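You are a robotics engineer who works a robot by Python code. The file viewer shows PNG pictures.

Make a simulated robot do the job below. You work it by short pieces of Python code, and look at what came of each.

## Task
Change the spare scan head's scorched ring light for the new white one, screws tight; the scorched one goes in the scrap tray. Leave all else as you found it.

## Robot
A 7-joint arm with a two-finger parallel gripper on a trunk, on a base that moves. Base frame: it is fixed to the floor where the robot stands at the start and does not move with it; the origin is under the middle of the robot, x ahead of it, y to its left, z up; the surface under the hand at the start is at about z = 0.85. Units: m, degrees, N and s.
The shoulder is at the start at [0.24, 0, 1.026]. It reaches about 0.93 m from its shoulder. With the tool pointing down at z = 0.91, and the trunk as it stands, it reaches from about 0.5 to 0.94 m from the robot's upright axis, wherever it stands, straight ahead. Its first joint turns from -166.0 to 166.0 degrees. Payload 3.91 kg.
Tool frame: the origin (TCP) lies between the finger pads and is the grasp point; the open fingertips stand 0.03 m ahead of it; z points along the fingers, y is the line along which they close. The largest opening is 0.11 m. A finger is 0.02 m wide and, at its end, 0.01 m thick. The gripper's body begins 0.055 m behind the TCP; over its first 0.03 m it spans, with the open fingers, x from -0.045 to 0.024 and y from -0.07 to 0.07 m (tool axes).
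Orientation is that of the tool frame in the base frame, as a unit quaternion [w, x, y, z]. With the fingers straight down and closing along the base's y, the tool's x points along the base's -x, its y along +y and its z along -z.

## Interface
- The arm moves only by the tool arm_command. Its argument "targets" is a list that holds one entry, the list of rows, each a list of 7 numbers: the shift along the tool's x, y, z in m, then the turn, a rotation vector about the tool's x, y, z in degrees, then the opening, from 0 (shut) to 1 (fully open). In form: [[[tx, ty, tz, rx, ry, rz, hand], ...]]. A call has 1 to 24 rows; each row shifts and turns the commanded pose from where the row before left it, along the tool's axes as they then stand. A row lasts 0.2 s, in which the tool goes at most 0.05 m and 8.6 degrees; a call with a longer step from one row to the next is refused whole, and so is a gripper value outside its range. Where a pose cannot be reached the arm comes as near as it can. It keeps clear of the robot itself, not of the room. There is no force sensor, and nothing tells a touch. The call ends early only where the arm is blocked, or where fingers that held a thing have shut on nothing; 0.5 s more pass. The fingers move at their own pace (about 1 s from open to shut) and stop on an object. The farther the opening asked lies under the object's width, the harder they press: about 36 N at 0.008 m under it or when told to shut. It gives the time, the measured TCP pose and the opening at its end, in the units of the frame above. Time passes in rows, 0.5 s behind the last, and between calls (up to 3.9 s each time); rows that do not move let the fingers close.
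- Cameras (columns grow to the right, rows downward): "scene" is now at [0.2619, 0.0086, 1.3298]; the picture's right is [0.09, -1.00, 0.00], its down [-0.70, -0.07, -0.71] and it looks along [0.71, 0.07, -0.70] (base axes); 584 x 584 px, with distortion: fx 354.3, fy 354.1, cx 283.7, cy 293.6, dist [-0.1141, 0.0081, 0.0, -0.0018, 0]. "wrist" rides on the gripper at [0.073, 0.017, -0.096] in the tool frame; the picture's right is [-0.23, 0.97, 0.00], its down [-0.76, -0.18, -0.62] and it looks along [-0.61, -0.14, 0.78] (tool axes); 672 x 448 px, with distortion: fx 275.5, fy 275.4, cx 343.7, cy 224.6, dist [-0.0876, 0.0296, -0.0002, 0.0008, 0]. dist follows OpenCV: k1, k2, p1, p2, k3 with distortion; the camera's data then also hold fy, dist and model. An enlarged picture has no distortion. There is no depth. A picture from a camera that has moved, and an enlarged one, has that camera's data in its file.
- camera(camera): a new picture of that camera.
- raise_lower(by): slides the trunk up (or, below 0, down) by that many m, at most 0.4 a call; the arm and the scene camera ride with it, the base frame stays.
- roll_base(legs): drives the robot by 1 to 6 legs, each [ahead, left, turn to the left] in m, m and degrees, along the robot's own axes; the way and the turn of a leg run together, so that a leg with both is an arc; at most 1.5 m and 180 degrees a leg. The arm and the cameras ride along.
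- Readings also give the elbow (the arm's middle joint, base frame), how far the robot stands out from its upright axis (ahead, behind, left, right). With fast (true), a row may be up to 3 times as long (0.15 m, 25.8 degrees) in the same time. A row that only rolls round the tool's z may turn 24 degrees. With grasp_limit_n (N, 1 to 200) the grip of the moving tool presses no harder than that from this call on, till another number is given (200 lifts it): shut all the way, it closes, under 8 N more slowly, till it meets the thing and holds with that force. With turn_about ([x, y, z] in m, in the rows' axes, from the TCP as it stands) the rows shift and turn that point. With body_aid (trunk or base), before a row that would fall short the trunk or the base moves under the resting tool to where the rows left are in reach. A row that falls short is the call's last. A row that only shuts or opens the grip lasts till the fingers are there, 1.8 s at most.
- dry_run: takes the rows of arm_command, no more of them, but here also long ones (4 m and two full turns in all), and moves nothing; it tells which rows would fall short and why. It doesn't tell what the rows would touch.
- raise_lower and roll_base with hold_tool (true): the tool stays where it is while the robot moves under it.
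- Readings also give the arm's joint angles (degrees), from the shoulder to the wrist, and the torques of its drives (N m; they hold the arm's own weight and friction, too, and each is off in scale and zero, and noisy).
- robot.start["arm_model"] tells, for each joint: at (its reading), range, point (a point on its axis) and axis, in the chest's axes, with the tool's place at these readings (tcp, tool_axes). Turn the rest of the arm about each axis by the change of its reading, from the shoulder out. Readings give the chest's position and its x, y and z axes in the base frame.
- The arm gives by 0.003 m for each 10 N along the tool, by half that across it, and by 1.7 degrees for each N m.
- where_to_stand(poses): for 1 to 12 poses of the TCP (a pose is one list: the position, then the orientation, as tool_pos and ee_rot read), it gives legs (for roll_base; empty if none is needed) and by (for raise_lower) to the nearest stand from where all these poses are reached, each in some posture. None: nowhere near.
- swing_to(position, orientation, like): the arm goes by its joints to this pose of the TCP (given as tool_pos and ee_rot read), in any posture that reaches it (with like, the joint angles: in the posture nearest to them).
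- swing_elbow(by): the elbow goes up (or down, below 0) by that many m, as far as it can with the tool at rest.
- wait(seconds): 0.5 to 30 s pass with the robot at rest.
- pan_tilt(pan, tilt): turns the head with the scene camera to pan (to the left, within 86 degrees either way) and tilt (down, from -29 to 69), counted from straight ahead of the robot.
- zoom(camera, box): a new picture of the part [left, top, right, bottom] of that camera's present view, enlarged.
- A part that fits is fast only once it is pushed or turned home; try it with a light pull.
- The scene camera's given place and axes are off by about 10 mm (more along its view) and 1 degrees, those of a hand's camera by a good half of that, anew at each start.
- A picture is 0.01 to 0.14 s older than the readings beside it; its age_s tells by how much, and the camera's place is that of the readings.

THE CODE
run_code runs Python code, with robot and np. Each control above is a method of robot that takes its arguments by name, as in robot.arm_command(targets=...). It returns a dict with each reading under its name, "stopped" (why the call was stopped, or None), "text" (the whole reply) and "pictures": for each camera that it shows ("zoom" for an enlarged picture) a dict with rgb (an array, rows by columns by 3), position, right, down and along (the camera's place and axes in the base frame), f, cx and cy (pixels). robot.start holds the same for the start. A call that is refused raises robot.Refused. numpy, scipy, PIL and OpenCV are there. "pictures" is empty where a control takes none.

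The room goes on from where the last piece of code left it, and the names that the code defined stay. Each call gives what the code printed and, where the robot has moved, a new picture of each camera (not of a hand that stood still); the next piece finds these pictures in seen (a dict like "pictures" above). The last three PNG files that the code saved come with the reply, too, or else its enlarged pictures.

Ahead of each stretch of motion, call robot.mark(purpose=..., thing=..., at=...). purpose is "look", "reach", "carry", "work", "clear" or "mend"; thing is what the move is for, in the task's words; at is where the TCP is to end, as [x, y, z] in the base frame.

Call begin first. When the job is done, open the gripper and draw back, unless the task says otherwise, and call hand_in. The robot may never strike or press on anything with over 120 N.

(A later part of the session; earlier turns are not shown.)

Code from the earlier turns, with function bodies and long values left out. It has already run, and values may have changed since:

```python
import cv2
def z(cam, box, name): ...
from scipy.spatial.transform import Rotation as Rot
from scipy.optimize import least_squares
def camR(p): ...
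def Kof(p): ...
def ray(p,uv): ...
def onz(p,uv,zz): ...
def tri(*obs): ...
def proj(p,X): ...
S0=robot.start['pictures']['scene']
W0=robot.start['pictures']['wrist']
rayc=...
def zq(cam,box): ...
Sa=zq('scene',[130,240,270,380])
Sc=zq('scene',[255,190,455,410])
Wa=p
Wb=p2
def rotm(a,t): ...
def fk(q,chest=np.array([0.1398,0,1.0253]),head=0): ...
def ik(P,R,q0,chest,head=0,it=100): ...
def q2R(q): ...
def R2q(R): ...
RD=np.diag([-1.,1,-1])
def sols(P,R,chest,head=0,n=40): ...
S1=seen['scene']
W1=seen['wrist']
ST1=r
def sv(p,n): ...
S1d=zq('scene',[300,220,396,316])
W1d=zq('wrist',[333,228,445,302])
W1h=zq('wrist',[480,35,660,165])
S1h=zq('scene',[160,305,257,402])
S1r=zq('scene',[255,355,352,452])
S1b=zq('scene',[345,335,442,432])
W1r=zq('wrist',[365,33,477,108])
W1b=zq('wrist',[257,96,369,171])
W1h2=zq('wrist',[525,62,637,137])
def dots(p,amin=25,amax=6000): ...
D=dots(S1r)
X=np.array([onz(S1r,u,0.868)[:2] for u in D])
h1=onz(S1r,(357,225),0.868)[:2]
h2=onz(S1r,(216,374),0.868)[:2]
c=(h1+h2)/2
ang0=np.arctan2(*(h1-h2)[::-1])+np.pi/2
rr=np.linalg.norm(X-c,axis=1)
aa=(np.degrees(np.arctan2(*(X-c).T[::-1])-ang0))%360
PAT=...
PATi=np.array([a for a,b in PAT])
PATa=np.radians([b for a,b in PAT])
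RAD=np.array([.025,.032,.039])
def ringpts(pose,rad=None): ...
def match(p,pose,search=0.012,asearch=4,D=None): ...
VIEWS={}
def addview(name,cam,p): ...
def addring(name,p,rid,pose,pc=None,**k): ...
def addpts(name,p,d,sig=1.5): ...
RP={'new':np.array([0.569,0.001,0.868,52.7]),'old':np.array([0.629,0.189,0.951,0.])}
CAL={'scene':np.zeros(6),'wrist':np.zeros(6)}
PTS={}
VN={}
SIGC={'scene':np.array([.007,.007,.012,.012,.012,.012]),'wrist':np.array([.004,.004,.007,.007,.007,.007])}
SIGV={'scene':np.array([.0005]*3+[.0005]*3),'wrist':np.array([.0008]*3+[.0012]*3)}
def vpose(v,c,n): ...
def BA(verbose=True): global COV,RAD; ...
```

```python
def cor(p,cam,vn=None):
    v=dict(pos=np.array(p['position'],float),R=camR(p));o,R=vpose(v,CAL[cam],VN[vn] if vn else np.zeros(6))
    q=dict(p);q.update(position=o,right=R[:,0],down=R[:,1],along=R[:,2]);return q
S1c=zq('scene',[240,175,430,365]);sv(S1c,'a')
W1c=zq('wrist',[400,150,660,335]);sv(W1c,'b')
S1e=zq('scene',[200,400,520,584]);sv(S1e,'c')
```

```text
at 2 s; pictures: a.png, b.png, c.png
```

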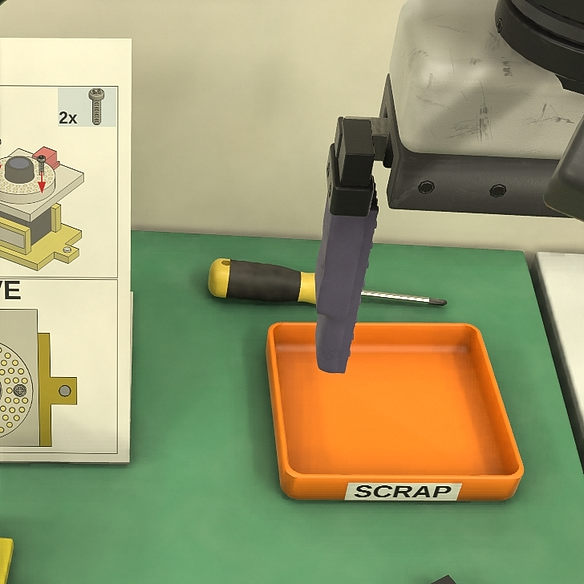

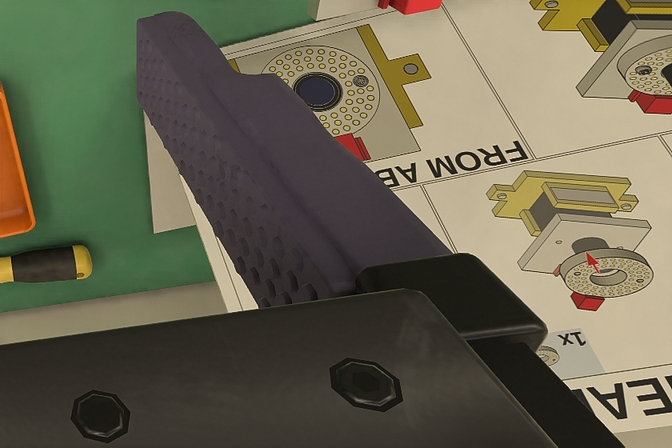

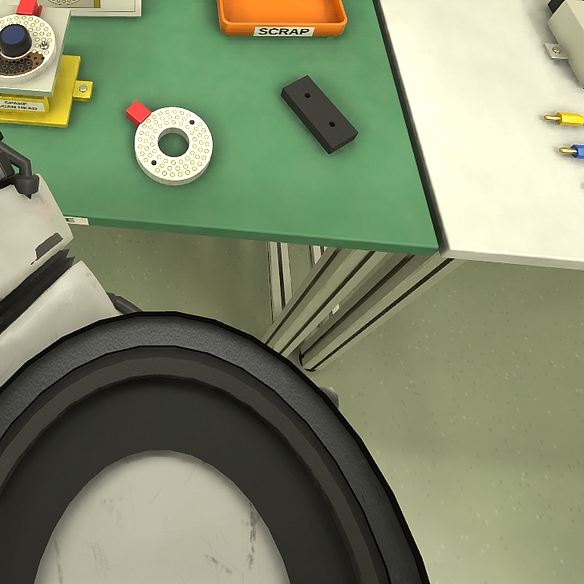

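```python
TZ=0.8545
s=cor(S1c,'scene','S1');w=cor(W1c,'wrist','W1');e=cor(S1e,'scene','S1')
print('foot front',onz(s,(130,462),TZ),'foot back',onz(s,(132,291),TZ+.004),onz(w,(154,233),TZ+.004))
print('back edge',onz(s,(135,231),TZ),onz(s,(523,251),TZ),onz(w,(5,313),TZ),onz(w,(215,282),TZ))
print('front edge',onz(e,(100,219),TZ),onz(e,(437,248),TZ))
o,d=ray(s,(131,39));print('card top ray',[o+d*(x-o[0])/d[0] for x in (.78,.82,.86,.9)])
# card features in 2 views
Sk=zq('scene',[150,175,290,275]);k=cor(Sk,'scene','S1')
print('arrow',tri((k,(147,334)),(w,(588,250))),'junction',tri((k,(151,457)),(w,(531,159))),'1x',tri((k,(191,233)),(w,(580,348))))
sd=cor(S1d,'scene','S1');wd=cor(W1d,'wrist','W1')
for zz in (0.866,0.870,0.874):
    print(zz,'butt',onz(sd,(55,272),zz),onz(wd,(592,192),zz),'neck',onz(sd,(240,290),zz),onz(wd,(384,211),zz),'front',onz(wd,(321,221),zz),'tip',onz(sd,(535,322),zz),onz(wd,(68,243),zz))
def dia(p,a,b,X): 
    o,d1=ray(p,a);_,d2=ray(p,b);return np.arccos(d1@d2)*np.linalg.norm(np.array(X)-o)
print('dia',dia(sd,(130,238),(128,315),[.95,-.03,.87]),dia(wd,(500,157),(505,241),[.95,-.03,.87]),'shaft',dia(sd,(450,306),(449,320),[.95,-.16,.87]))
for zz in (0.875,0.88,0.885): print('tray',[onz(s,u,zz) for u in [(268,323),(478,323),(527,475),(277,475)]],onz(wd,(445,103),zz))
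print('tray bottom front',onz(s,(290,500),TZ))
sh=cor(S1h,'scene','S1');print('screw head dia',dia(sh,(353,233),(388,234),PTS['scR']))
sr=cor(S1r,'scene','S1');print('ring OD',np.linalg.norm(onz(sr,(145,303),.8683)-onz(sr,(433,303),.8683)),'ID',np.linalg.norm(onz(sr,(229,299),.8683)-onz(sr,(348,299),.8683)),'hole',np.linalg.norm(onz(sr,(347,225),.8683)-onz(sr,(367,225),.8683)))
sb=cor(S1b,'scene','S1');print('blockhole',np.linalg.norm(onz(sb,(238,237),.87)-onz(sb,(259,237),.87)))
wr=cor(W1r,'wrist','W1')
for a,b in (((153,144),(490,403)),((112,178),(535,333)),((166,226),(459,291)),((207,190),(416,359))): print('plug',tri((sr,a),(wr,b)))
sv(zq('scene',[205,335,235,355]),'a');sv(zq('scene',[170,330,200,350]),'b');sv(zq('scene',[258,195,284,221]),'c')
```

```text
foot front [0.7556 0.0534 0.8545] foot back [0.9409 0.0697 0.8585] [0.9402 0.0686 0.8585]
back edge [1.0285 0.0753 0.8545] [ 1.0319 -0.2762  0.8545] [ 1.0334 -0.0874  0.8545] [1.0315 0.1345 0.8545]
front edge [0.4748 0.0706 0.8545] [ 0.479  -0.2792  0.8545]
card top ray [array([0.78  , 0.0539, 1.1823]), array([0.82  , 0.0578, 1.1605]), array([0.86  , 0.0618, 1.1387]), array([0.9   , 0.0657, 1.1169])]
arrow (array([0.8305, 0.2652, 1.0341]), [0.0004737376355747473, 0.00047373763557489437]) junction (array([0.8062, 0.2685, 0.9739]), [0.00025857368470599563, 0.000258573684706082]) 1x (array([0.8678, 0.2456, 1.0727]), [0.0018211511032507359, 0.0018211511032510334])
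0.866 butt [0.9553 0.0053 0.866 ] [0.9589 0.0071 0.866 ] neck [ 0.9509 -0.0739  0.866 ] [ 0.9519 -0.0721  0.866 ] front [ 0.9521 -0.0968  0.866 ] tip [ 0.9419 -0.1968  0.866 ] [ 0.9427 -0.1966  0.866 ]
0.87 butt [0.9506 0.0053 0.87  ] [0.9545 0.0062 0.87  ] neck [ 0.9463 -0.0734  0.87  ] [ 0.9475 -0.0723  0.87  ] front [ 0.9478 -0.0967  0.87  ] tip [ 0.9374 -0.1955  0.87  ] [ 0.9384 -0.1956  0.87  ]
0.874 butt [0.946  0.0053 0.874 ] [0.9501 0.0054 0.874 ] neck [ 0.9417 -0.0728  0.874 ] [ 0.9432 -0.0724  0.874 ] front [ 0.9434 -0.0966  0.874 ] tip [ 0.9328 -0.1942  0.874 ] [ 0.9342 -0.1946  0.874 ]
dia 0.03276316321201346 0.031913306798755633 shaft 0.005911699701501245
tray [array([ 0.8938, -0.0459,  0.875 ]), array([ 0.9095, -0.2156,  0.875 ]), array([ 0.7535, -0.2293,  0.875 ]), array([ 0.737 , -0.0532,  0.875 ])] [ 0.8909 -0.0449  0.875 ]
tray [array([ 0.8884, -0.0455,  0.88  ]), array([ 0.904 , -0.2138,  0.88  ]), array([ 0.7493, -0.2274,  0.88  ]), array([ 0.733 , -0.0527,  0.88  ])] [ 0.8861 -0.0453  0.88  ]
tray [array([ 0.8831, -0.0451,  0.885 ]), array([ 0.8985, -0.2119,  0.885 ]), array([ 0.7452, -0.2254,  0.885 ]), array([ 0.7289, -0.0522,  0.885 ])] [ 0.8813 -0.0458  0.885 ]
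tray bottom front [ 0.7315 -0.0644  0.8545]
screw head dia 0.010416918697309062
ring OD 0.08935384349571063 ID 0.03697440738372575 hole 0.006385136528964057
blockhole 0.007121472562563286
plug (array([0.6112, 0.0451, 0.8712]), [0.0005341914990651513, 0.0005341914990652309])
plug (array([0.5956, 0.0564, 0.8737]), [0.00012829006142653872, 0.00012829006142655339])
plug (array([0.5814, 0.0374, 0.8718]), [0.0002612055810453853, 0.0002612055810454715])
plug (array([0.5953, 0.0258, 0.8721]), [7.985167450688763e-05, 7.985167450671179e-05])
at 2 s; pictures: a.png, b.png, c.png
```

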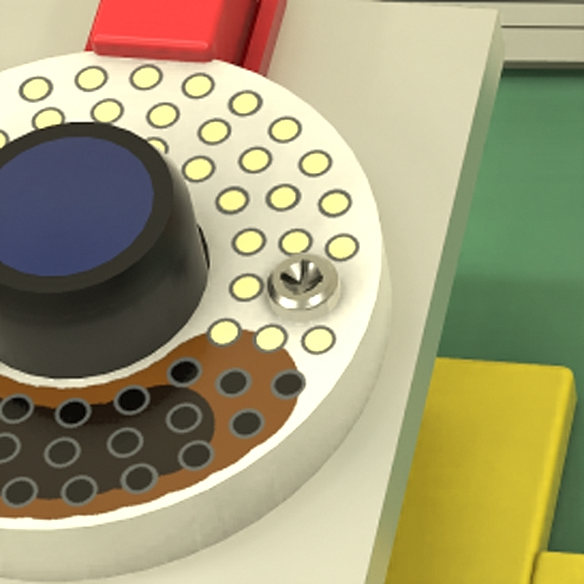

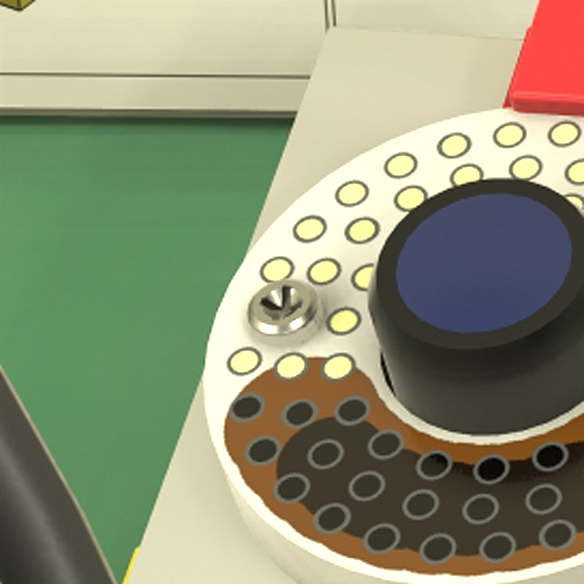

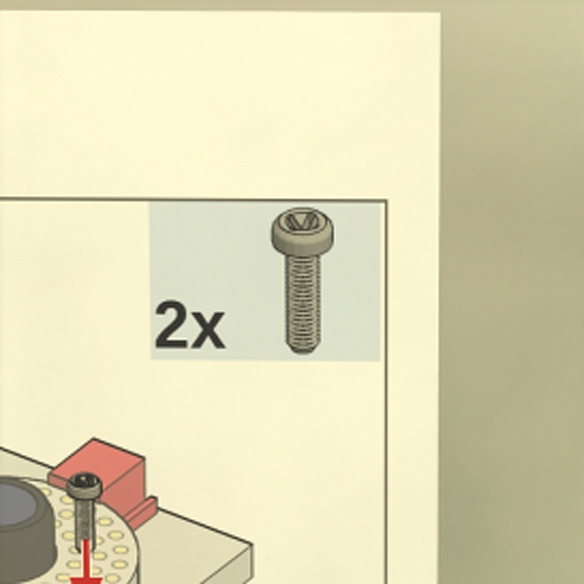

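```python
from scipy.spatial.transform import Slerp
S1s=zq('scene',[290,0,390,100]);sv(S1s,'a')
def Rz(a): return rotm([0,0,1.],np.radians(a))
def Ry(a): return rotm([0,1.,0],np.radians(a))
def Rx(a): return rotm([1.,0,0],np.radians(a))
def Rdown(bear): # tool down, tool x (camera side) at this bearing
    return Rz(bear-180)@RD
def simpath(poses,q,chest,show=4):
    out=[]
    for i,(P,R) in enumerate(poses):
        q,e=ik(P,R,q,np.array(chest));out.append(q)
        if show and (i%show==0 or i==len(poses)-1 or e>1e-3): print(i,q.round(0),round(e,4),fk(q,np.array(chest))[2][[3,5]].round(3).tolist())
    return q
def path(start,wps,v=0.04,w=7.5,blend=0.04,ease=True,n=None):
    # start, wps: (P,R,opening m). Rounded corners, eased ends. Returns list of (P,R,g)
    K=[start]+list(wps)
    L=[max(np.linalg.norm(np.array(b[0])-a[0])/v,np.degrees(Rot.from_matrix(a[1].T@b[1]).magnitude())/w,1e-3) for a,b in zip(K,K[1:])]
    T=np.r_[0,np.cumsum(L)]
    def lin(t):
        t=min(max(t,0),T[-1]);i=min(np.searchsorted(T,t,side='right')-1,len(L)-1);u=(t-T[i])/L[i];a,b=K[i],K[i+1]
        return (np.array(a[0])*(1-u)+np.array(b[0])*u, a[1]@Rot.from_rotvec(Rot.from_matrix(a[1].T@b[1]).as_rotvec()*u).as_matrix(), a[2]*(1-u)+b[2]*u)
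    def mix(a,b,u): return (a[0]*(1-u)+b[0]*u,a[1]@Rot.from_rotvec(Rot.from_matrix(a[1].T@b[1]).as_rotvec()*u).as_matrix(),a[2]*(1-u)+b[2]*u)
    def at(t):
        for i in range(1,len(L)):
            h=min(blend/v,L[i-1]/2,L[i]/2)
            if h>0 and abs(t-T[i])<h:
                u=(t-T[i]+h)/(2*h);a,b,c=lin(T[i]-h),lin(T[i]),lin(T[i]+h);return mix(mix(a,b,u),mix(b,c,u),u)
        return lin(t)
    N=1
    while True:
        k=np.arange(N);sp=np.minimum(1,np.minimum((k+1)/2.5,(N-k)/3.)) if ease else np.ones(N)
        if sp.sum()>=T[-1]-1e-9 and (n is None or N>=n):break
        N+=1
    return [at(t) for t in np.cumsum(sp)/sp.sum()*T[-1]]
def rows_of(start,poses):
    rows=[];P,R=start[:2]
    for P1,R1,g in poses:
        rows.append([float(x) for x in np.r_[R.T@(P1-P),np.degrees(Rot.from_matrix(R.T@R1).as_rotvec()),np.clip(g/0.11,0,1)].round(7)]);P,R=P1,R1
    return rows
ch=[0.18,-0.1,1.155];q=np.array(ST1['joint angles'])
st=(np.array([0.586,-0.2025,1.2144]),RD,0.11)
G=np.array([0.949,-0.039,0.886]);Rg=Rdown(-94)
ps=path(st,[(G+[0,0,0.09],Rg,0.056),(G,Rg,0.056)]);print(len(ps))
qg=simpath([p[:2] for p in ps],q,ch)
for Pp,bear in (((0.69,-0.08),-37),((0.70,-0.24),-45),((0.70,-0.24),-25),((0.94,-0.2),-10)):
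    print('pivot',Pp,bear)
    def hp(t):
        R=Rdown(bear+180)@Ry(-t);u=Rz(bear)@np.array([1,0,0.]);C=np.array([Pp[0],Pp[1],TZ])+0.157*(np.array([0,0,1])*np.cos(.17)-u*np.sin(.17));return (C-R[:,2]*0.016,R,0)
    ps=path((G,Rg,0),[(G+[-0.03,-0.04,0.15],Rg,0),(hp(100)[0]+[0,0,.04],hp(100)[1],0),hp(100),hp(10)])
    simpath([p[:2] for p in ps],qg,ch,6)
```

```text
16
0 [-48. 106.  56. 120.  57. 109.  94.] 0.0 [[0.531, 0.131, 1.275], [0.598, -0.197, 1.411]]
4 [-51. 102.  71. 110.  72. 104.  87.] 0.0 [[0.527, 0.15, 1.24], [0.714, -0.145, 1.335]]
8 [-46.  98.  83.  88.  83.  97.  77.] 0.0 [[0.554, 0.131, 1.206], [0.836, -0.09, 1.255]]
12 [-33.  91.  90.  56.  89.  91.  72.] 0.0 [[0.6, 0.068, 1.163], [0.945, -0.041, 1.167]]
15 [-32.  86.  93.  53.  92.  85.  72.] 0.0 [[0.603, 0.06, 1.125], [0.949, -0.039, 1.091]]
pivot (0.69, -0.08) -37
0 [-33.  87.  93.  55.  91.  86.  71.] 0.0 [[0.602, 0.064, 1.132], [0.946, -0.043, 1.106]]
6 [-45.  99.  87.  87.  94.  87.  61.] 0.0 [[0.556, 0.127, 1.21], [0.843, -0.092, 1.237]]
12 [-67. 100.  91. 129. 131.  67.  59.] 0.0 [[0.449, 0.214, 1.215], [0.653, -0.082, 1.175]]
18 [-99.  60. 100. 147. 164.  42. 111.] 0.0 [[0.264, 0.21, 0.969], [0.528, -0.011, 1.078]]
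24 [-116.   69.  118.  138.  164.  -14.  140.] 0.0 [[0.164, 0.211, 1.011], [0.495, 0.067, 0.979]]
30 [-97. 120. 106. 145. 142.   5. 119.] 0.0 [[0.276, 0.219, 1.325], [0.527, 0.043, 1.133]]
36 [-78. 124.  93. 131.  67.  54. 169.] 0.0 [[0.376, 0.186, 1.355], [0.631, -0.035, 1.225]]
37 [-76. 124.  93. 130.  66.  57. 169.] 0.0 [[0.384, 0.183, 1.355], [0.638, -0.041, 1.227]]
pivot (0.7, -0.24) -45
0 [-33.  87.  93.  55.  91.  86.  71.] 0.0 [[0.602, 0.064, 1.132], [0.946, -0.043, 1.106]]
6 [-43.  98.  87.  86.  93.  87.  60.] 0.0 [[0.564, 0.118, 1.209], [0.847, -0.106, 1.237]]
12 [-58. 100.  91. 126. 130.  69.  54.] 0.0 [[0.497, 0.183, 1.218], [0.666, -0.135, 1.179]]
17 [-70.  33.  80. 144. 164.  71. 125.] 0.008 [[0.38, 0.077, 0.856], [0.567, -0.108, 1.104]]
18 [-75.  13.  80. 145. 164.  67. 149.] 0.0 [[0.337, -0.023, 0.806], [0.552, -0.109, 1.084]]
24 [-100.   49.  116.  144.  142.    9.  172.] 0.0 [[0.267, 0.165, 0.909], [0.527, -0.068, 1.003]]
29 [-83.  67. 100. 147. 138.  39. 152.] 0.0037 [[0.352, 0.222, 1.007], [0.542, -0.076, 1.084]]
30 [-78.  75.  96. 147. 133.  44. 146.] 0.0018 [[0.384, 0.232, 1.057], [0.548, -0.086, 1.11]]
36 [-54. 101.  84. 130.  87.  73. 147.] 0.0 [[0.514, 0.166, 1.228], [0.635, -0.175, 1.219]]
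38 [-50. 103.  85. 126.  81.  78. 149.] 0.0 [[0.531, 0.146, 1.241], [0.654, -0.194, 1.227]]
pivot (0.7, -0.24) -25
0 [-33.  87.  93.  55.  91.  86.  71.] 0.0 [[0.602, 0.064, 1.132], [0.946, -0.043, 1.106]]
6 [-42.  99.  88.  86.  93.  89.  59.] 0.0 [[0.568, 0.111, 1.213], [0.849, -0.115, 1.237]]
12 [-52. 106.  94. 127. 129.  78.  46.] 0.0 [[0.521, 0.153, 1.249], [0.658, -0.174, 1.177]]
17 [-44. 124. 116. 146. 164.  82.  26.] 0.0135 [[0.524, 0.089, 1.344], [0.542, -0.183, 1.106]]
18 [-40. 124. 116. 147. 164.  87.  29.] 0.0367 [[0.536, 0.072, 1.344], [0.528, -0.199, 1.104]]
19 [-33. 124. 119. 147. 164.  93.  30.] 0.0605 [[0.556, 0.041, 1.342], [0.516, -0.22, 1.095]]
20 [ -2. 124. 147. 147. 164. 115.   9.] 0.0792 [[0.596, -0.107, 1.332], [0.472, -0.235, 1.017]]
21 [  0. 124. 147. 147. 164. 115.  13.] 0.0918 [[0.595, -0.121, 1.332], [0.466, -0.243, 1.017]]
22 [  3. 124. 147. 147. 164. 115.  17.] 0.11 [[0.594, -0.136, 1.332], [0.459, -0.252, 1.017]]
23 [  5. 124. 147. 147. 164. 115.  19.] 0.1205 [[0.592, -0.146, 1.332], [0.454, -0.257, 1.017]]
24 [  5. 124. 147. 147. 164. 115.  20.] 0.1154 [[0.592, -0.146, 1.332], [0.454, -0.257, 1.017]]
25 [  4. 124. 147. 147. 164. 112.  21.] 0.1073 [[0.593, -0.142, 1.332], [0.455, -0.255, 1.017]]
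26 [  3. 124. 147. 147. 164. 107.  23.] 0.1036 [[0.594, -0.135, 1.332], [0.459, -0.251, 1.017]]
27 [  1. 124. 147. 147. 164. 101.  25.] 0.104 [[0.595, -0.126, 1.332], [0.463, -0.246, 1.017]]
28 [ -0. 124. 147. 147. 164.  96.  27.] 0.1086 [[0.595, -0.117, 1.332], [0.468, -0.24, 1.017]]
29 [-56. 115. 108. 147. 164.  52.  73.] 0.0376 [[0.494, 0.155, 1.296], [0.543, -0.153, 1.113]]
30 [-55. 124. 105. 147. 151.  46.  73.] 0.0254 [[0.482, 0.13, 1.349], [0.545, -0.159, 1.141]]
31 [-57. 124. 100. 147. 136.  45.  83.] 0.0095 [[0.473, 0.135, 1.351], [0.544, -0.165, 1.161]]
36 [-49. 124.  94. 129.  75.  59. 127.] 0.0 [[0.504, 0.105, 1.352], [0.633, -0.209, 1.225]]
37 [-48. 123.  94. 127.  73.  61. 129.] 0.0 [[0.509, 0.101, 1.35], [0.641, -0.212, 1.227]]
pivot (0.94, -0.2) -10
0 [-33.  87.  93.  55.  91.  86.  71.] 0.0 [[0.602, 0.064, 1.132], [0.946, -0.043, 1.106]]
6 [-38.  99.  89.  79.  95.  89.  62.] 0.0 [[0.582, 0.09, 1.214], [0.874, -0.122, 1.236]]
12 [-42. 106. 100. 107. 131.  76.  53.] 0.0 [[0.564, 0.105, 1.247], [0.759, -0.189, 1.168]]
17 [-28. 124. 131. 116. 164.  70.  27.] 0.0052 [[0.567, 0.024, 1.337], [0.703, -0.192, 1.081]]
18 [-24. 124. 133. 115. 164.  74.  29.] 0.0316 [[0.575, 0.004, 1.336], [0.702, -0.21, 1.074]]
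19 [-15. 124. 142. 113. 164.  79.  26.] 0.057 [[0.589, -0.04, 1.333], [0.703, -0.232, 1.048]]
20 [ -9. 124. 147. 112. 164.  84.  25.] 0.0788 [[0.594, -0.071, 1.332], [0.7, -0.246, 1.033]]
21 [ -7. 124. 147. 112. 164.  86.  28.] 0.1 [[0.595, -0.079, 1.332], [0.694, -0.257, 1.033]]
22 [ -8. 124. 147. 114. 164.  84.  29.] 0.1043 [[0.595, -0.076, 1.332], [0.688, -0.253, 1.03]]
23 [ -9. 124. 147. 113. 164.  78.  30.] 0.0907 [[0.594, -0.07, 1.332], [0.695, -0.244, 1.032]]
24 [-10. 124. 147. 112. 164.  71.  32.] 0.0771 [[0.593, -0.063, 1.332], [0.706, -0.235, 1.034]]
25 [-34.  26.  44. 115. 164.  56. 172.] 0.0373 [[0.444, -0.018, 0.843], [0.713, -0.121, 1.061]]
26 [-50.  87.  98. 115. 164.  56.  98.] 0.0088 [[0.536, 0.154, 1.132], [0.716, -0.157, 1.091]]
30 [-43. 102.  96. 103. 115.  58. 119.] 0.0 [[0.562, 0.116, 1.224], [0.777, -0.171, 1.176]]
35 [-30. 103.  95.  77.  82.  80. 143.] 0.0 [[0.601, 0.047, 1.233], [0.876, -0.189, 1.227]]
at 2 s; pictures: a.png
```

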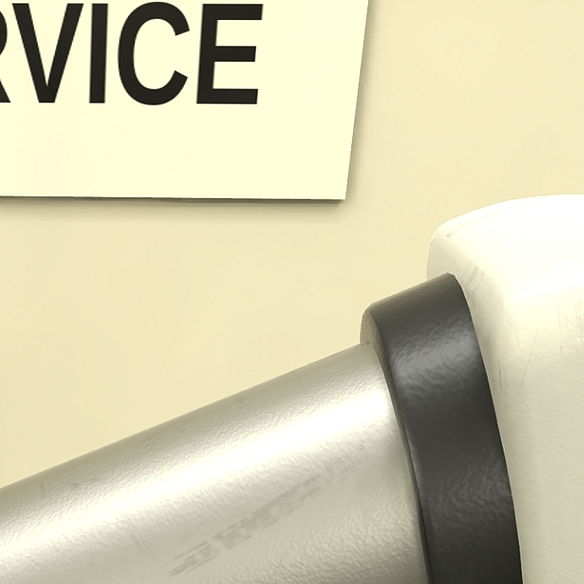

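```python
def rollpath(start,wps,yaw,g,v=0.04,blend=0.05,n=None,wmax=22,span=(0,1)):
    # translation along waypoints while rolling about the tool's own z; yaw = CCW seen from above (tool down)
    P0,R0,g0=start
    n0=n or 1
    while True:
        ps=path(start,[(np.array(w,float),R0,g) for w in wps],v=v,blend=blend,n=n0);N=len(ps)
        a,b=int(round(span[0]*N)),int(round(span[1]*N));k=np.arange(b-a)
        sp=np.zeros(N);sp[a:b]=np.minimum(1,np.minimum((k+1)/2.5,(b-a-k)/2.5));u=np.cumsum(sp)/sp.sum()
        if abs(yaw)*sp.max()/sp.sum()<=wmax:break
        n0=N+1
    return [(p[0],R0@Rz(-yaw*uu),g0+(g-g0)*min(1,uu*1.3)) for p,uu in zip(ps,u)]
G=np.array([0.9495,-0.034,0.887]);Rg=Rdown(86)
ps=rollpath(st,[[0.85,-0.16,1.07],G+[0,-0.01,0.08]],266,0.056);print(len(ps))
qg=simpath([p[:2] for p in ps]+[(G,Rg)],np.array(ST1['joint angles']),ch)
Pp=(0.70,-0.245);bear=-90
def hp(t,L=0.16,b=8):
    R=Rdown(bear)@Ry(t);u=Rz(bear)@np.array([1,0,0.]);C=np.array([Pp[0],Pp[1],TZ])+L*(np.array([0,0,1])*np.cos(np.radians(b))-u*np.sin(np.radians(b)));return (C-R[:,2]*0.016,R,0)
print(hp(98))
ps=rollpath((G,Rg,0),[G+[0,-0.02,0.09],[0.85,-0.16,1.04],[0.74,-0.2,1.06]],-176,0,span=(0.2,1))
ps+=path(ps[-1],[(hp(98)[0]+[0,0,.03],hp(98)[1],0),hp(98),hp(8)])
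qq=simpath([p[:2] for p in ps],qg,ch,4)
for P in ([0.624,0.151,1.13],[0.624,0.219,1.13],[0.624,0.185,0.97],[0.563,0,0.887],[0.601,-0.186,0.91],[0.82,-0.135,0.89]):
    simpath([(np.array(P),Rdown(-90))],qq,ch)
```

```text
15
0 [-48. 108.  56. 120.  56. 108.  89.] 0.0 [[0.528, 0.13, 1.283], [0.599, -0.2, 1.412]]
4 [-48. 115.  79. 107.  63.  93.  35.] 0.0 [[0.521, 0.119, 1.312], [0.721, -0.181, 1.346]]
8 [-37. 115. 101.  85.  63.  83. -26.] 0.0 [[0.563, 0.07, 1.304], [0.845, -0.154, 1.274]]
12 [-31. 109. 117.  63.  60.  77. -86.] 0.0 [[0.593, 0.049, 1.258], [0.929, -0.067, 1.193]]
15 [ -28.  100.  123.   53.   61.   71. -103.] 0.0 [[0.611, 0.04, 1.196], [0.949, -0.034, 1.092]]
(array([ 0.7   , -0.2069,  1.0107]), array([[-0.    , -1.    ,  0.    ],
       [ 0.1392, -0.    , -0.9903],
       [ 0.9903,  0.    ,  0.1392]]), 0)
0 [ -28.  101.  123.   54.   61.   71. -104.] 0.0 [[0.61, 0.04, 1.204], [0.949, -0.037, 1.106]]
4 [-32. 111. 114.  69.  61.  77. -69.] 0.0 [[0.587, 0.053, 1.269], [0.912, -0.094, 1.206]]
8 [-39. 114.  99.  94.  66.  80.  -7.] 0.0 [[0.557, 0.082, 1.299], [0.807, -0.175, 1.253]]
12 [-45. 112.  89. 108.  68.  81.  28.] 0.0 [[0.541, 0.112, 1.289], [0.739, -0.19, 1.264]]
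16 [-58.  96.  83. 114.  63.  68.  36.] 0.0 [[0.5, 0.184, 1.2], [0.727, -0.096, 1.229]]
20 [-67.  75.  82. 116.  57.  60.  50.] 0.0 [[0.45, 0.207, 1.068], [0.715, -0.026, 1.149]]
24 [-73.  52.  83. 114.  47.  59.  66.] 0.0 [[0.398, 0.161, 0.934], [0.703, -0.001, 1.042]]
28 [-73.  55.  86. 115.  52.  59.  64.] 0.0 [[0.4, 0.175, 0.953], [0.7, -0.006, 1.043]]
32 [-66.  79.  85. 120.  63.  59.  45.] 0.0 [[0.456, 0.21, 1.091], [0.7, -0.051, 1.145]]
36 [-55. 100.  87. 119.  69.  67.  28.] 0.0 [[0.511, 0.17, 1.222], [0.7, -0.139, 1.215]]
39 [-48. 109.  89. 117.  70.  75.  22.] 0.0 [[0.536, 0.128, 1.271], [0.7, -0.192, 1.232]]
0 [-96. 109.  75. 112.  67.  97.  70.] 0.0 [[0.278, 0.24, 1.28], [0.624, 0.151, 1.335]]
0 [-98. 107.  77. 103.  70.  98.  81.] 0.0 [[0.269, 0.243, 1.271], [0.624, 0.219, 1.335]]
0 [-97. 102.  95. 115.  81.  81.  73.] 0.0 [[0.273, 0.254, 1.228], [0.624, 0.185, 1.175]]
0 [-85. 104. 108. 141.  95.  67.  36.] 0.0 [[0.341, 0.248, 1.234], [0.563, 0.0, 1.092]]
0 [-49. 108. 105. 136.  88.  67.   6.] 0.0 [[0.531, 0.139, 1.257], [0.601, -0.186, 1.115]]
0 [-41.  98. 107.  94.  82.  73.  40.] 0.0 [[0.573, 0.108, 1.197], [0.82, -0.135, 1.095]]
at 2 s; pictures: none, as the robot has not moved
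```

```python
robot.mark(purpose='reach',thing='screwdriver',at=[0.586,-0.2,1.214])
r=robot.roll_base(legs=[[0.04,-0.09,0]])
print(r['text']);ST2=r
```

```text
clock: 3.7
tool_pos: [0.5855, -0.1923, 1.2142]
ee_rot: [0.0, 0.0, 1.0, 0.0]
width: 0.11
joint angles: [-46.7, 107.0, 54.0, 120.8, 55.2, 109.4, 94.2]
joint torques: [0.1, 12.7, -5.82, -3.67, 0.09, 0.03, 0.01]
elbow: [0.531, 0.1367, 1.2824]
trunk travel left (down, up): [-0.671, 0.012]
robot x, y, heading: [0.0394, -0.086, 0.1]
stands out: [0.594, 0.34, 0.34, 0.34]
chest position: [0.1783, -0.0898, 1.1558]
chest axes: [[1.0, -0.0001, -0.0002], [0.0001, 1.0, 0.0003], [0.0002, -0.0003, 1.0]]
head pan, tilt: [5.4, 44.7]
at 4 s; pictures: scene, wrist
```

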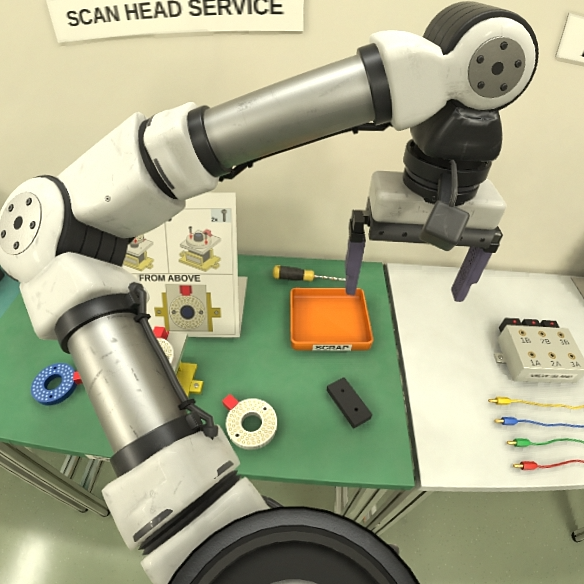

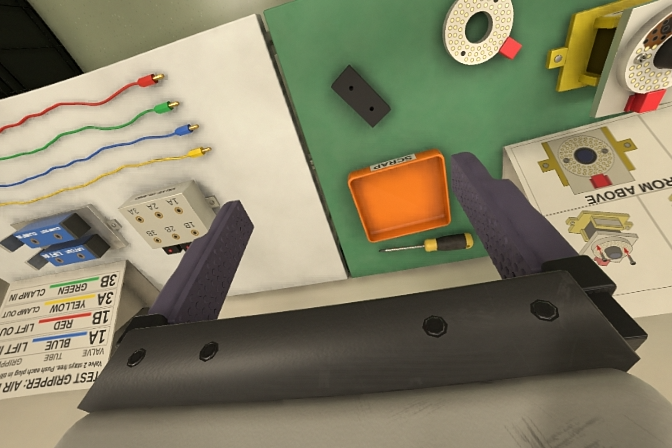

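```python
def full(cam): return robot.camera(camera=cam)['pictures'][cam]
def zat(cam,base,X,size,minpx=None):
    c=cor(base,cam);X=np.array(X,float)
    d=(X-c['position'])@c['along']
    if d<0.02 or d/np.linalg.norm(X-c['position'])<0.45: return None
    u=proj(c,X)[0];H,W=base['rgb'].shape[:2]
    hh=max(base['f']*size/d/2,(minpx or H/6)/2);hw=hh*W/H
    if u[0]<-hw*.3 or u[0]>W+hw*.3 or u[1]<-hh*.3 or u[1]>H+hh*.3: return None
    hh=min(hh,H/2);hw=min(hw,W/2);u=np.clip(u,[hw,hh],[W-hw,H-hh])
    return zq(cam,[u[0]-hw,u[1]-hh,u[0]+hw,u[1]+hh])
ZP={};RS={};LIVE=['new','old']
def look(n,r,cams=('scene','wrist'),search=0.008):
    RS[n]=r
    for cam in cams:
        b=full(cam);vn=cam[0].upper()+str(n);addview(vn,cam,b);ZP[vn]=b
        for rid in LIVE:
            p=zat(cam,b,RP[rid][:3],0.11)
            if p is None: continue
            ZP[vn+rid]=p
            m=match(cor(p,cam),RP[rid],search=search,asearch=2)
            if len(m)>=10: VIEWS[vn]['ring'].append((rid,np.array([i for i,u in m]),np.array([rayc(p,u) for i,u in m]),p['f']/0.5))
            print(vn,rid,len(m),'of',len(dots(p)))
look(2,ST2)
S2d=zq('scene',[262,228,359,325]);sv(S2d,'a')
W2d=zq('wrist',[370,208,482,283]);sv(W2d,'b')
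S2s=zq('scene',[240,0,340,100]);S2b=zq('scene',[300,355,397,452]);W2b=zq('wrist',[305,58,417,133]);S2c=zq('scene',[170,180,267,277])
def tile(ps,n,cols=2):
    ims=[p['rgb'] if isinstance(p,dict) else p for p in ps];H=max(i.shape[0] for i in ims);W=max(i.shape[1] for i in ims)
    rows=(len(ims)+cols-1)//cols;o=np.zeros((H*rows,W*min(cols,len(ims)),3),np.uint8)
    for k,i in enumerate(ims): o[k//cols*H:k//cols*H+i.shape[0],k%cols*W:k%cols*W+i.shape[1]]=i
    sv(o,n)
tile([S2s,S2c],'c')
```

```text
S2 new 64 of 64
S2 old 8 of 21
W2 new 56 of 56
W2 old 23 of 24
at 4 s; pictures: a.png, b.png, c.png
```

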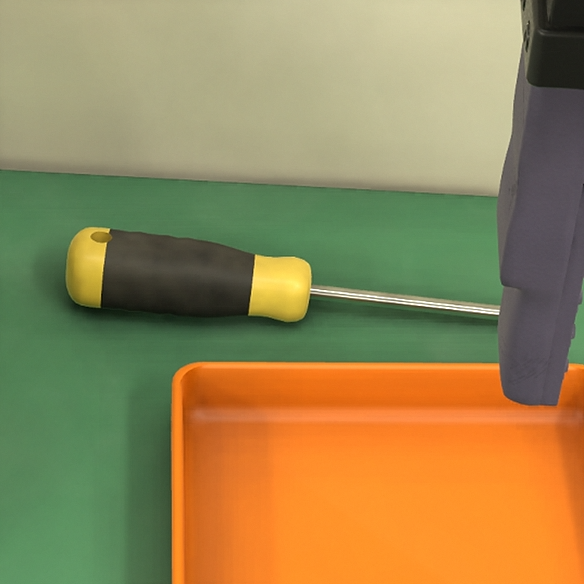

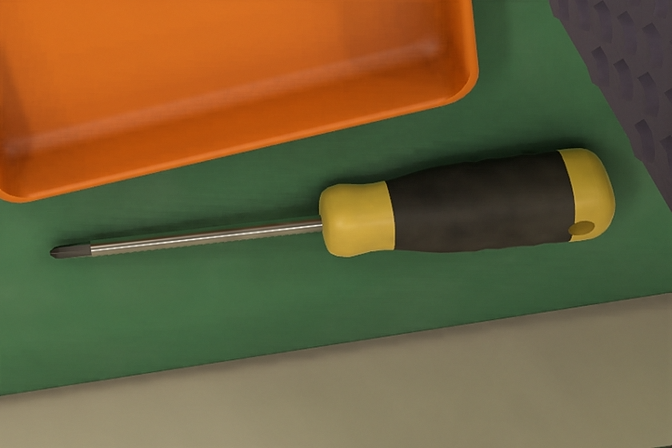

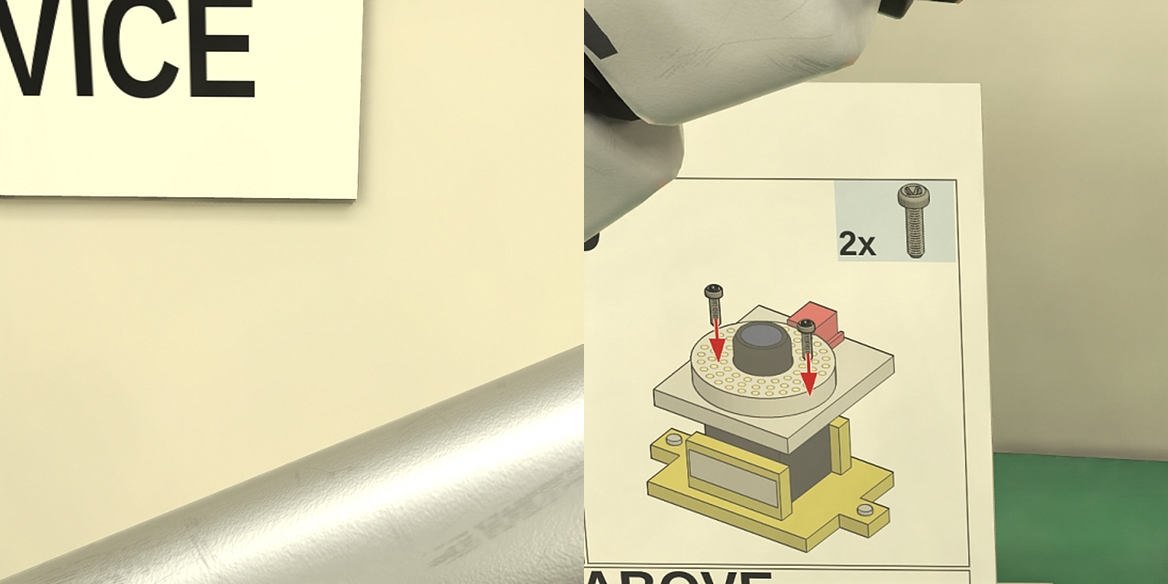

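```python
addpts('S1',S1s,dict(sign=(346,199)));addpts('S2',S2s,dict(sign=(357,199)))
addpts('S1',S1c,dict(cardtop=(131.5,39)),1);addpts('S2',S2c,dict(cardtop=(980-584,83)))
addpts('S2',S2d,dict(sdhole=(101,237)));addpts('W2',W2d,dict(sdhole=(581,228),sdtip=(50,252),sdblack=(91,250)))
def darkblob(p,u,rad):
    im=cv2.GaussianBlur(p['rgb'].astype(np.float32).mean(2),(0,0),0.8)
    yy,xx=np.mgrid[:im.shape[0],:im.shape[1]];u=np.array(u,float)
    for it in range(3):
        m=(xx-u[0])**2+(yy-u[1])**2<(rad*2.2)**2
        if m.sum()<20:return None
        bg=np.median(im[m]);n,lab,st,cen=cv2.connectedComponentsWithStats(((im<bg*0.8)&m).astype(np.uint8))
        if n<2:return None
        k=1+st[1:,4].argmax();c=cv2.convexHull(np.argwhere(lab==k)[:,::-1].astype(np.int32));M=cv2.moments(c)
        if M['m00']<10:return None
        u=np.array([M['m10'],M['m01']])/M['m00']
    return u
def addblock(vn,p,cam):
    c=cor(p,cam)
    for k in ('b1','b2'):
        u0=proj(c,PTS[k])[0];u=darkblob(p,u0,0.0036*p['f']/((PTS[k]-c['position'])@c['along']))
        print(vn,k,u0.round(1),None if u is None else u.round(1))
        if u is not None: addpts(vn,p,{k:u})
addblock('S2',S2b,'scene');addblock('W2',W2b,'wrist')
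BA()
def cam2tool(p,r):
    R=q2R(r['ee_rot']);return R.T@(p['position']-np.array(r['tool_pos'])),R.T@camR(p)
for p,r_ in ((W0,robot.start),(W1,ST1),(ZP['W2'],ST2)): print(cam2tool(p,r_))
```

```text
S2 b1 [245.  206.8] [249.3 207.5]
S2 b2 [326.5 319.4] [331.1 320. ]
W2 b1 [401.3 303.8] [394.5 306.1]
W2 b2 [284.  181.7] [277.6 185.1]
S0 rms 0.3 max 1.0 noise mm/deg [0.18 0.07 0.15] [-0.004  0.004 -0.002]
W0 rms 0.24 max 0.8 noise mm/deg [ 0.17 -0.17  0.85] [ 0.006 -0.067  0.029]
S1 rms 0.27 max 1.7 noise mm/deg [ 0.15 -0.08 -0.48] [0.003 0.006 0.001]
W1 rms 0.3 max 2.4 noise mm/deg [-0.66  0.22  0.27] [-0.002 -0.021  0.02 ]
S2 rms 0.21 max 0.6 noise mm/deg [-0.32 -0.01  0.3 ] [-0.    -0.01   0.001]
W2 rms 0.29 max 1.0 noise mm/deg [ 0.53 -0.11 -1.22] [-0.001  0.075 -0.053]
scene [ 4.84 -3.51 -2.51] [-0.922 -0.047  0.167] +- [3.76 3.65 6.  ] [0.065 0.187 0.183]
wrist [ 1.23 -1.5   0.41] [ 0.107 -0.547 -0.092] +- [3.58 3.55 6.  ] [0.068 0.167 0.201]
rad [24.9637 31.9421 38.9246] [0.094  0.1197 0.1455]
new [ 0.5644 -0.0029  0.8659 52.4978] [0.0048 0.0037 0.0054 0.2543]
old [0.6267 0.1856 0.9477 0.2548] [0.0049 0.0038 0.0053 0.2558]
bolt [0.6266 0.1135 0.8647] [0.0049 0.0038 0.0056]
pNR [0.5761 0.1343 0.9343] [0.0049 0.0038 0.0054]
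pFR [0.6942 0.1346 0.9355] [0.005  0.0039 0.0054]
pFL [0.6969 0.2367 0.9312] [0.0062 0.0045 0.0067]
pNL [0.5769 0.2355 0.9327] [0.005  0.004  0.0055]
scR [0.6261 0.1513 0.9519] [0.0049 0.0038 0.0054]
scL [0.6261 0.2193 0.9514] [0.005  0.0039 0.0054]
lens [0.6258 0.1851 0.9662] [0.005  0.0039 0.0054]
h1 [ 0.5911 -0.0236  0.8658] [0.0048 0.0037 0.0056]
h2 [0.5373 0.0177 0.8661] [0.0048 0.0037 0.0055]
b1 [ 0.6382 -0.1634  0.869 ] [0.0048 0.0038 0.0055]
b2 [ 0.6016 -0.1878  0.8689] [0.0048 0.0037 0.0055]
bc1 [ 0.6691 -0.1677  0.8672] [0.005  0.0038 0.0058]
bc2 [ 0.5943 -0.2174  0.8676] [0.0048 0.0038 0.0057]
bc3 [ 0.5725 -0.1842  0.8674] [0.0048 0.0037 0.0056]
bc4 [ 0.6462 -0.1341  0.869 ] [0.0049 0.0038 0.0057]
sdtip [ 0.9489 -0.2009  0.8598] [0.0061 0.0044 0.0063]
sdblack [ 0.9493 -0.1855  0.8614] [0.0061 0.0043 0.0062]
sdhole [ 0.9579 -0.0116  0.8826] [0.0056 0.0043 0.0057]
sign [ 1.0428 -0.0526  1.3706] [0.0087 0.0045 0.0053]
cardtop [0.9036 0.064  1.116 ] [0.0075 0.0044 0.0061]
(array([ 0.073 ,  0.0165, -0.0976]), array([[-0.2259, -0.7619, -0.607 ],
       [ 0.9741, -0.1773, -0.1401],
       [-0.0009, -0.6229,  0.7823]]))
(array([ 0.0732,  0.017 , -0.0954]), array([[-0.2266, -0.762 , -0.6066],
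       [ 0.974 , -0.1771, -0.1414],
       [ 0.0003, -0.6228,  0.7824]]))
(array([ 0.0719,  0.0157, -0.0948]), array([[-0.2285, -0.7616, -0.6064],
       [ 0.9735, -0.1796, -0.1414],
       [-0.0012, -0.6226,  0.7825]]))
at 4 s; pictures: none, as the robot has not moved
```

```python
MP=np.array([0.073,0.017,-0.096]);MR=Rot.from_matrix(np.array([cam2tool(p,r_)[1] for p,r_ in ((W0,robot.start),(W1,ST1),(ZP['W2'],ST2))])).mean().as_matrix()
def wfix(p,r):
    R=q2R(r['ee_rot']);M=R@MR;q=dict(p);q.update(position=np.array(r['tool_pos'])+R@MP,right=M[:,0],down=M[:,1],along=M[:,2]);return q
for vn,r_ in (('W0',robot.start),('W1',ST1),('W2',ST2)):
    q=wfix(W0,r_);VIEWS[vn].update(pos=q['position'],R=camR(q))
SIGV['wrist']=np.array([.0003]*3+[.0007]*3)
LAST=ST2
def full(cam):
    p=robot.camera(camera=cam)['pictures'][cam];return wfix(p,LAST) if cam=='wrist' else p
def zq(cam,box):
    p=robot.zoom(camera=cam, box=[int(round(b)) for b in box])['pictures']['zoom'];return wfix(p,LAST) if cam=='wrist' else p
CMD=(np.array(ST2['tool_pos']),RD.copy(),0.11);LOG=[]
def brief(r):
    R=q2R(r['ee_rot'])
    print('t',r['clock'],'stopped',r['stopped'],'pos',r['tool_pos'],'err mm',((np.array(r['tool_pos'])-CMD[0])*1e3).round(1),'deg',np.degrees(Rot.from_matrix(R@CMD[1].T).as_rotvec()).round(2),'w',r['width'])
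    print('   q',r['joint angles'],'tq',r['joint torques'],'elb',r['elbow'])
def go(poses,**k):
    global CMD,LAST
    while poses:
        part,poses=poses[:24],poses[24:]
        r=robot.arm_command(targets=[rows_of(CMD,part)],**k)
        CMD=part[-1];LAST=r;LOG.append((CMD,{a:b for a,b in r.items() if a!='pictures'}));brief(r)
        if r['stopped']: print(r['text']);raise RuntimeError('stopped')
    return r
def dry(poses): print(robot.dry_run(targets=[rows_of(CMD,poses[:24])])['text'])
ps=rollpath(CMD,[[0.79,-0.14,1.06]],180,0.07,v=0.032);print(len(ps));dry(ps)
robot.mark(purpose='reach',thing='screwdriver',at=[0.952,-0.034,0.887])
r=go(ps);print(r['text'])
look(3,r,cams=('wrist',),search=0.014)
```

```text
10
every row is in reach
Traceback (most recent call last):
  File "code19", line 29, in <module>
    r=go(ps);print(r['text'])
  File "code19", line 22, in go
    r=robot.arm_command(targets=[rows_of(CMD,part)],**k)
Refused: row 2 steps farther than a row can; nothing moved
at 4 s; pictures: scene, wrist
```

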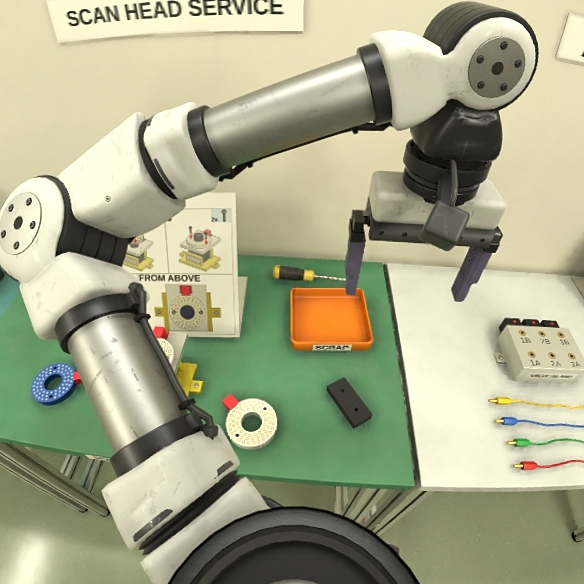

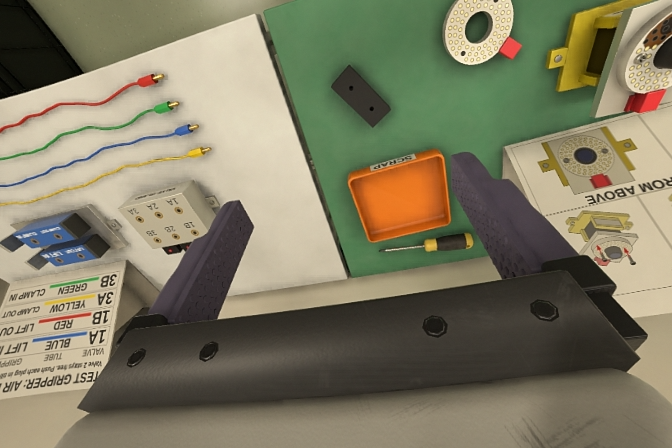

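```python
ps=rollpath(CMD,[[0.79,-0.14,1.06]],180,0.07,v=0.032,wmax=8.45);print(len(ps))
robot.mark(purpose='reach',thing='screwdriver',at=[0.952,-0.034,0.887])
r=go(ps);print(r['text'])
look(3,r,cams=('wrist',),search=0.014)
```

```text
23
t 8.9 stopped None pos [0.7903, -0.1413, 1.0602] err mm [ 0.3 -1.3  0.2] deg [-0.   -0.11  0.  ] w 0.0711
   q [-44.9, 108.4, 89.9, 98.2, 71.8, 87.5, -52.9] tq [-0.05, 16.85, -8.08, -2.27, 0.03, -0.05, 0.08] elb [0.5473, 0.1267, 1.2674]
clock: 8.9
tool_pos: [0.7903, -0.1413, 1.0602]
ee_rot: [0.0, 1.0, 0.0, 0.001]
width: 0.0711
joint angles: [-44.9, 108.4, 89.9, 98.2, 71.8, 87.5, -52.9]
joint torques: [-0.05, 16.85, -8.08, -2.27, 0.03, -0.05, 0.08]
elbow: [0.5473, 0.1267, 1.2674]
joints allow a turn about the tool's z of: [220.0, -120.0]
trunk travel left (down, up): [-0.671, 0.012]
robot x, y, heading: [0.0396, -0.0864, 0.1]
stands out: [0.851, 0.34, 0.34, 0.34]
chest position: [0.1783, -0.0898, 1.156]
chest axes: [[1.0, -0.0001, 0.0], [0.0001, 1.0, 0.0], [0.0, 0.0, 1.0]]
head pan, tilt: [5.4, 44.7]
W3 new 58 of 58
W3 old 30 of 30
at 9 s; pictures: scene, wrist, 053_zoom.png, 054_zoom.png
```

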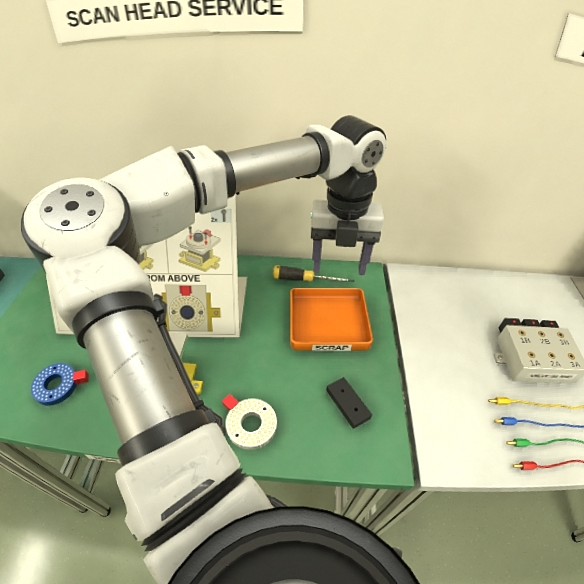

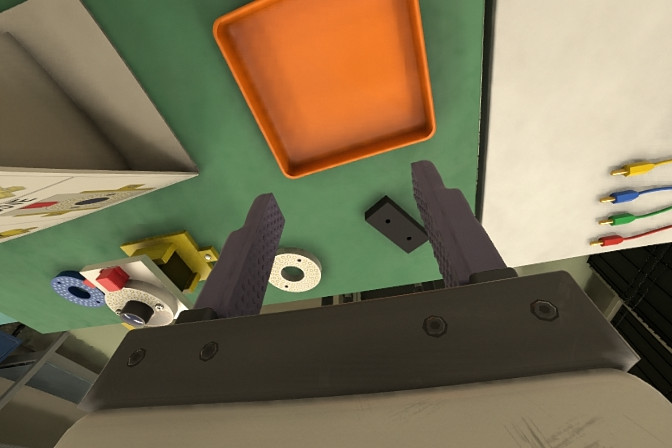

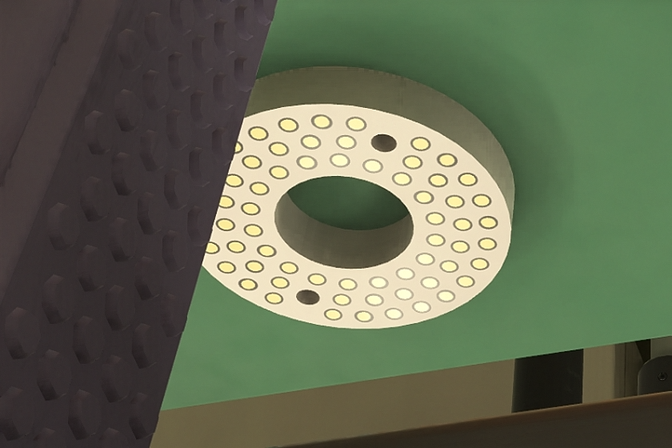

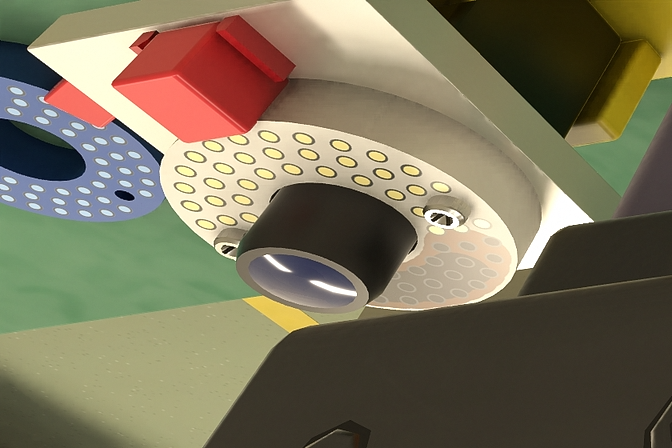

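```python
W3b=zat('wrist',ZP['W3'],(PTS['b1']+PTS['b2'])/2,0.08);sv(W3b,'a')
addpts('W3',ZP['W3new'],dict(h1=(384,143),h2=(308,297)))
addpts('W3',ZP['W3old'],dict(scR=(442,219),lens=(303,280)))
BA(False);addblock('W3',W3b,'wrist');BA()
S3f=zq('scene',[293,190,390,287]);sv(S3f,'b')
W3f=zq('wrist',[180,130,520,340]);sv(W3f,'c')
```

```text
W3 b1 [265.7 173.1] [265.9 174.4]
W3 b2 [390.9 274.9] [391.2 275.9]
S0 rms 0.36 max 1.6 noise mm/deg [0.09 0.24 0.3 ] [-0.009  0.001 -0.002]
W0 rms 0.25 max 0.9 noise mm/deg [ 0.19  0.28 -0.22] [-0.013  0.017 -0.001]
S1 rms 0.27 max 1.4 noise mm/deg [ 0.06 -0.17 -0.61] [0.004 0.003 0.005]
W1 rms 0.31 max 2.5 noise mm/deg [-0.16 -0.36  0.23] [ 0.028 -0.032 -0.049]
S2 rms 0.21 max 0.6 noise mm/deg [-0.13 -0.08  0.25] [ 0.003 -0.004 -0.002]
W2 rms 0.29 max 0.9 noise mm/deg [-0.02  0.14 -0.11] [0.005 0.016 0.006]
W3 rms 0.29 max 1.9 noise mm/deg [ 0.   -0.09  0.1 ] [-0.019 -0.006  0.042]
scene [ 3.16 -2.98 -5.33] [-0.903 -0.008  0.215] +- [1.44 3.32 3.4 ] [0.061 0.143 0.138]
wrist [ 1.13 -2.37 -1.35] [ 0.04  -0.576 -0.005] +- [0.68 2.86 3.61] [0.039 0.122 0.149]
rad [25.0691 32.075  39.0853] [0.0512 0.0648 0.0785]
new [ 0.5632 -0.0016  0.8653 52.4346] [0.0006 0.0005 0.0046 0.1902]
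old [0.626  0.1876 0.9475 0.1968] [0.0011 0.0007 0.0046 0.1919]
bolt [0.6259 0.1153 0.8642] [0.0012 0.0008 0.0048]
pNR [0.5752 0.1362 0.934 ] [0.001  0.0008 0.0047]
pFR [0.6938 0.1363 0.9353] [0.0013 0.0008 0.0047]
pFL [0.6966 0.2388 0.931 ] [0.0039 0.0022 0.0062]
pNL [0.576  0.2378 0.9324] [0.0014 0.0013 0.0047]
scR [0.6257 0.1535 0.9511] [0.001  0.0007 0.0046]
scL [0.6254 0.2214 0.9512] [0.0013 0.001  0.0047]
lens [0.6257 0.1878 0.9649] [0.0011 0.0007 0.0046]
h1 [ 0.5902 -0.0224  0.865 ] [0.0005 0.0005 0.0046]
h2 [0.5362 0.0191 0.865 ] [0.0007 0.0006 0.0046]
b1 [ 0.637  -0.1628  0.8687] [0.0003 0.0003 0.0046]
b2 [ 0.6003 -0.1873  0.8686] [0.0004 0.0004 0.0046]
bc1 [ 0.6682 -0.1671  0.8667] [0.0013 0.0007 0.0051]
bc2 [ 0.5931 -0.2169  0.8671] [0.0009 0.0008 0.0049]
bc3 [ 0.5712 -0.1837  0.8668] [0.0007 0.0007 0.0049]
bc4 [ 0.6452 -0.1334  0.8685] [0.0011 0.0005 0.005 ]
sdtip [ 0.9504 -0.2011  0.8584] [0.0033 0.0012 0.0056]
sdblack [ 0.9507 -0.1856  0.8601] [0.0033 0.0011 0.0055]
sdhole [ 0.9588 -0.0107  0.882 ] [0.0023 0.0011 0.005 ]
sign [ 1.0426 -0.052   1.3723] [0.0072 0.0014 0.0047]
cardtop [0.9036 0.0652 1.1167] [0.0056 0.0014 0.0056]
at 9 s; pictures: a.png, b.png, c.png
```

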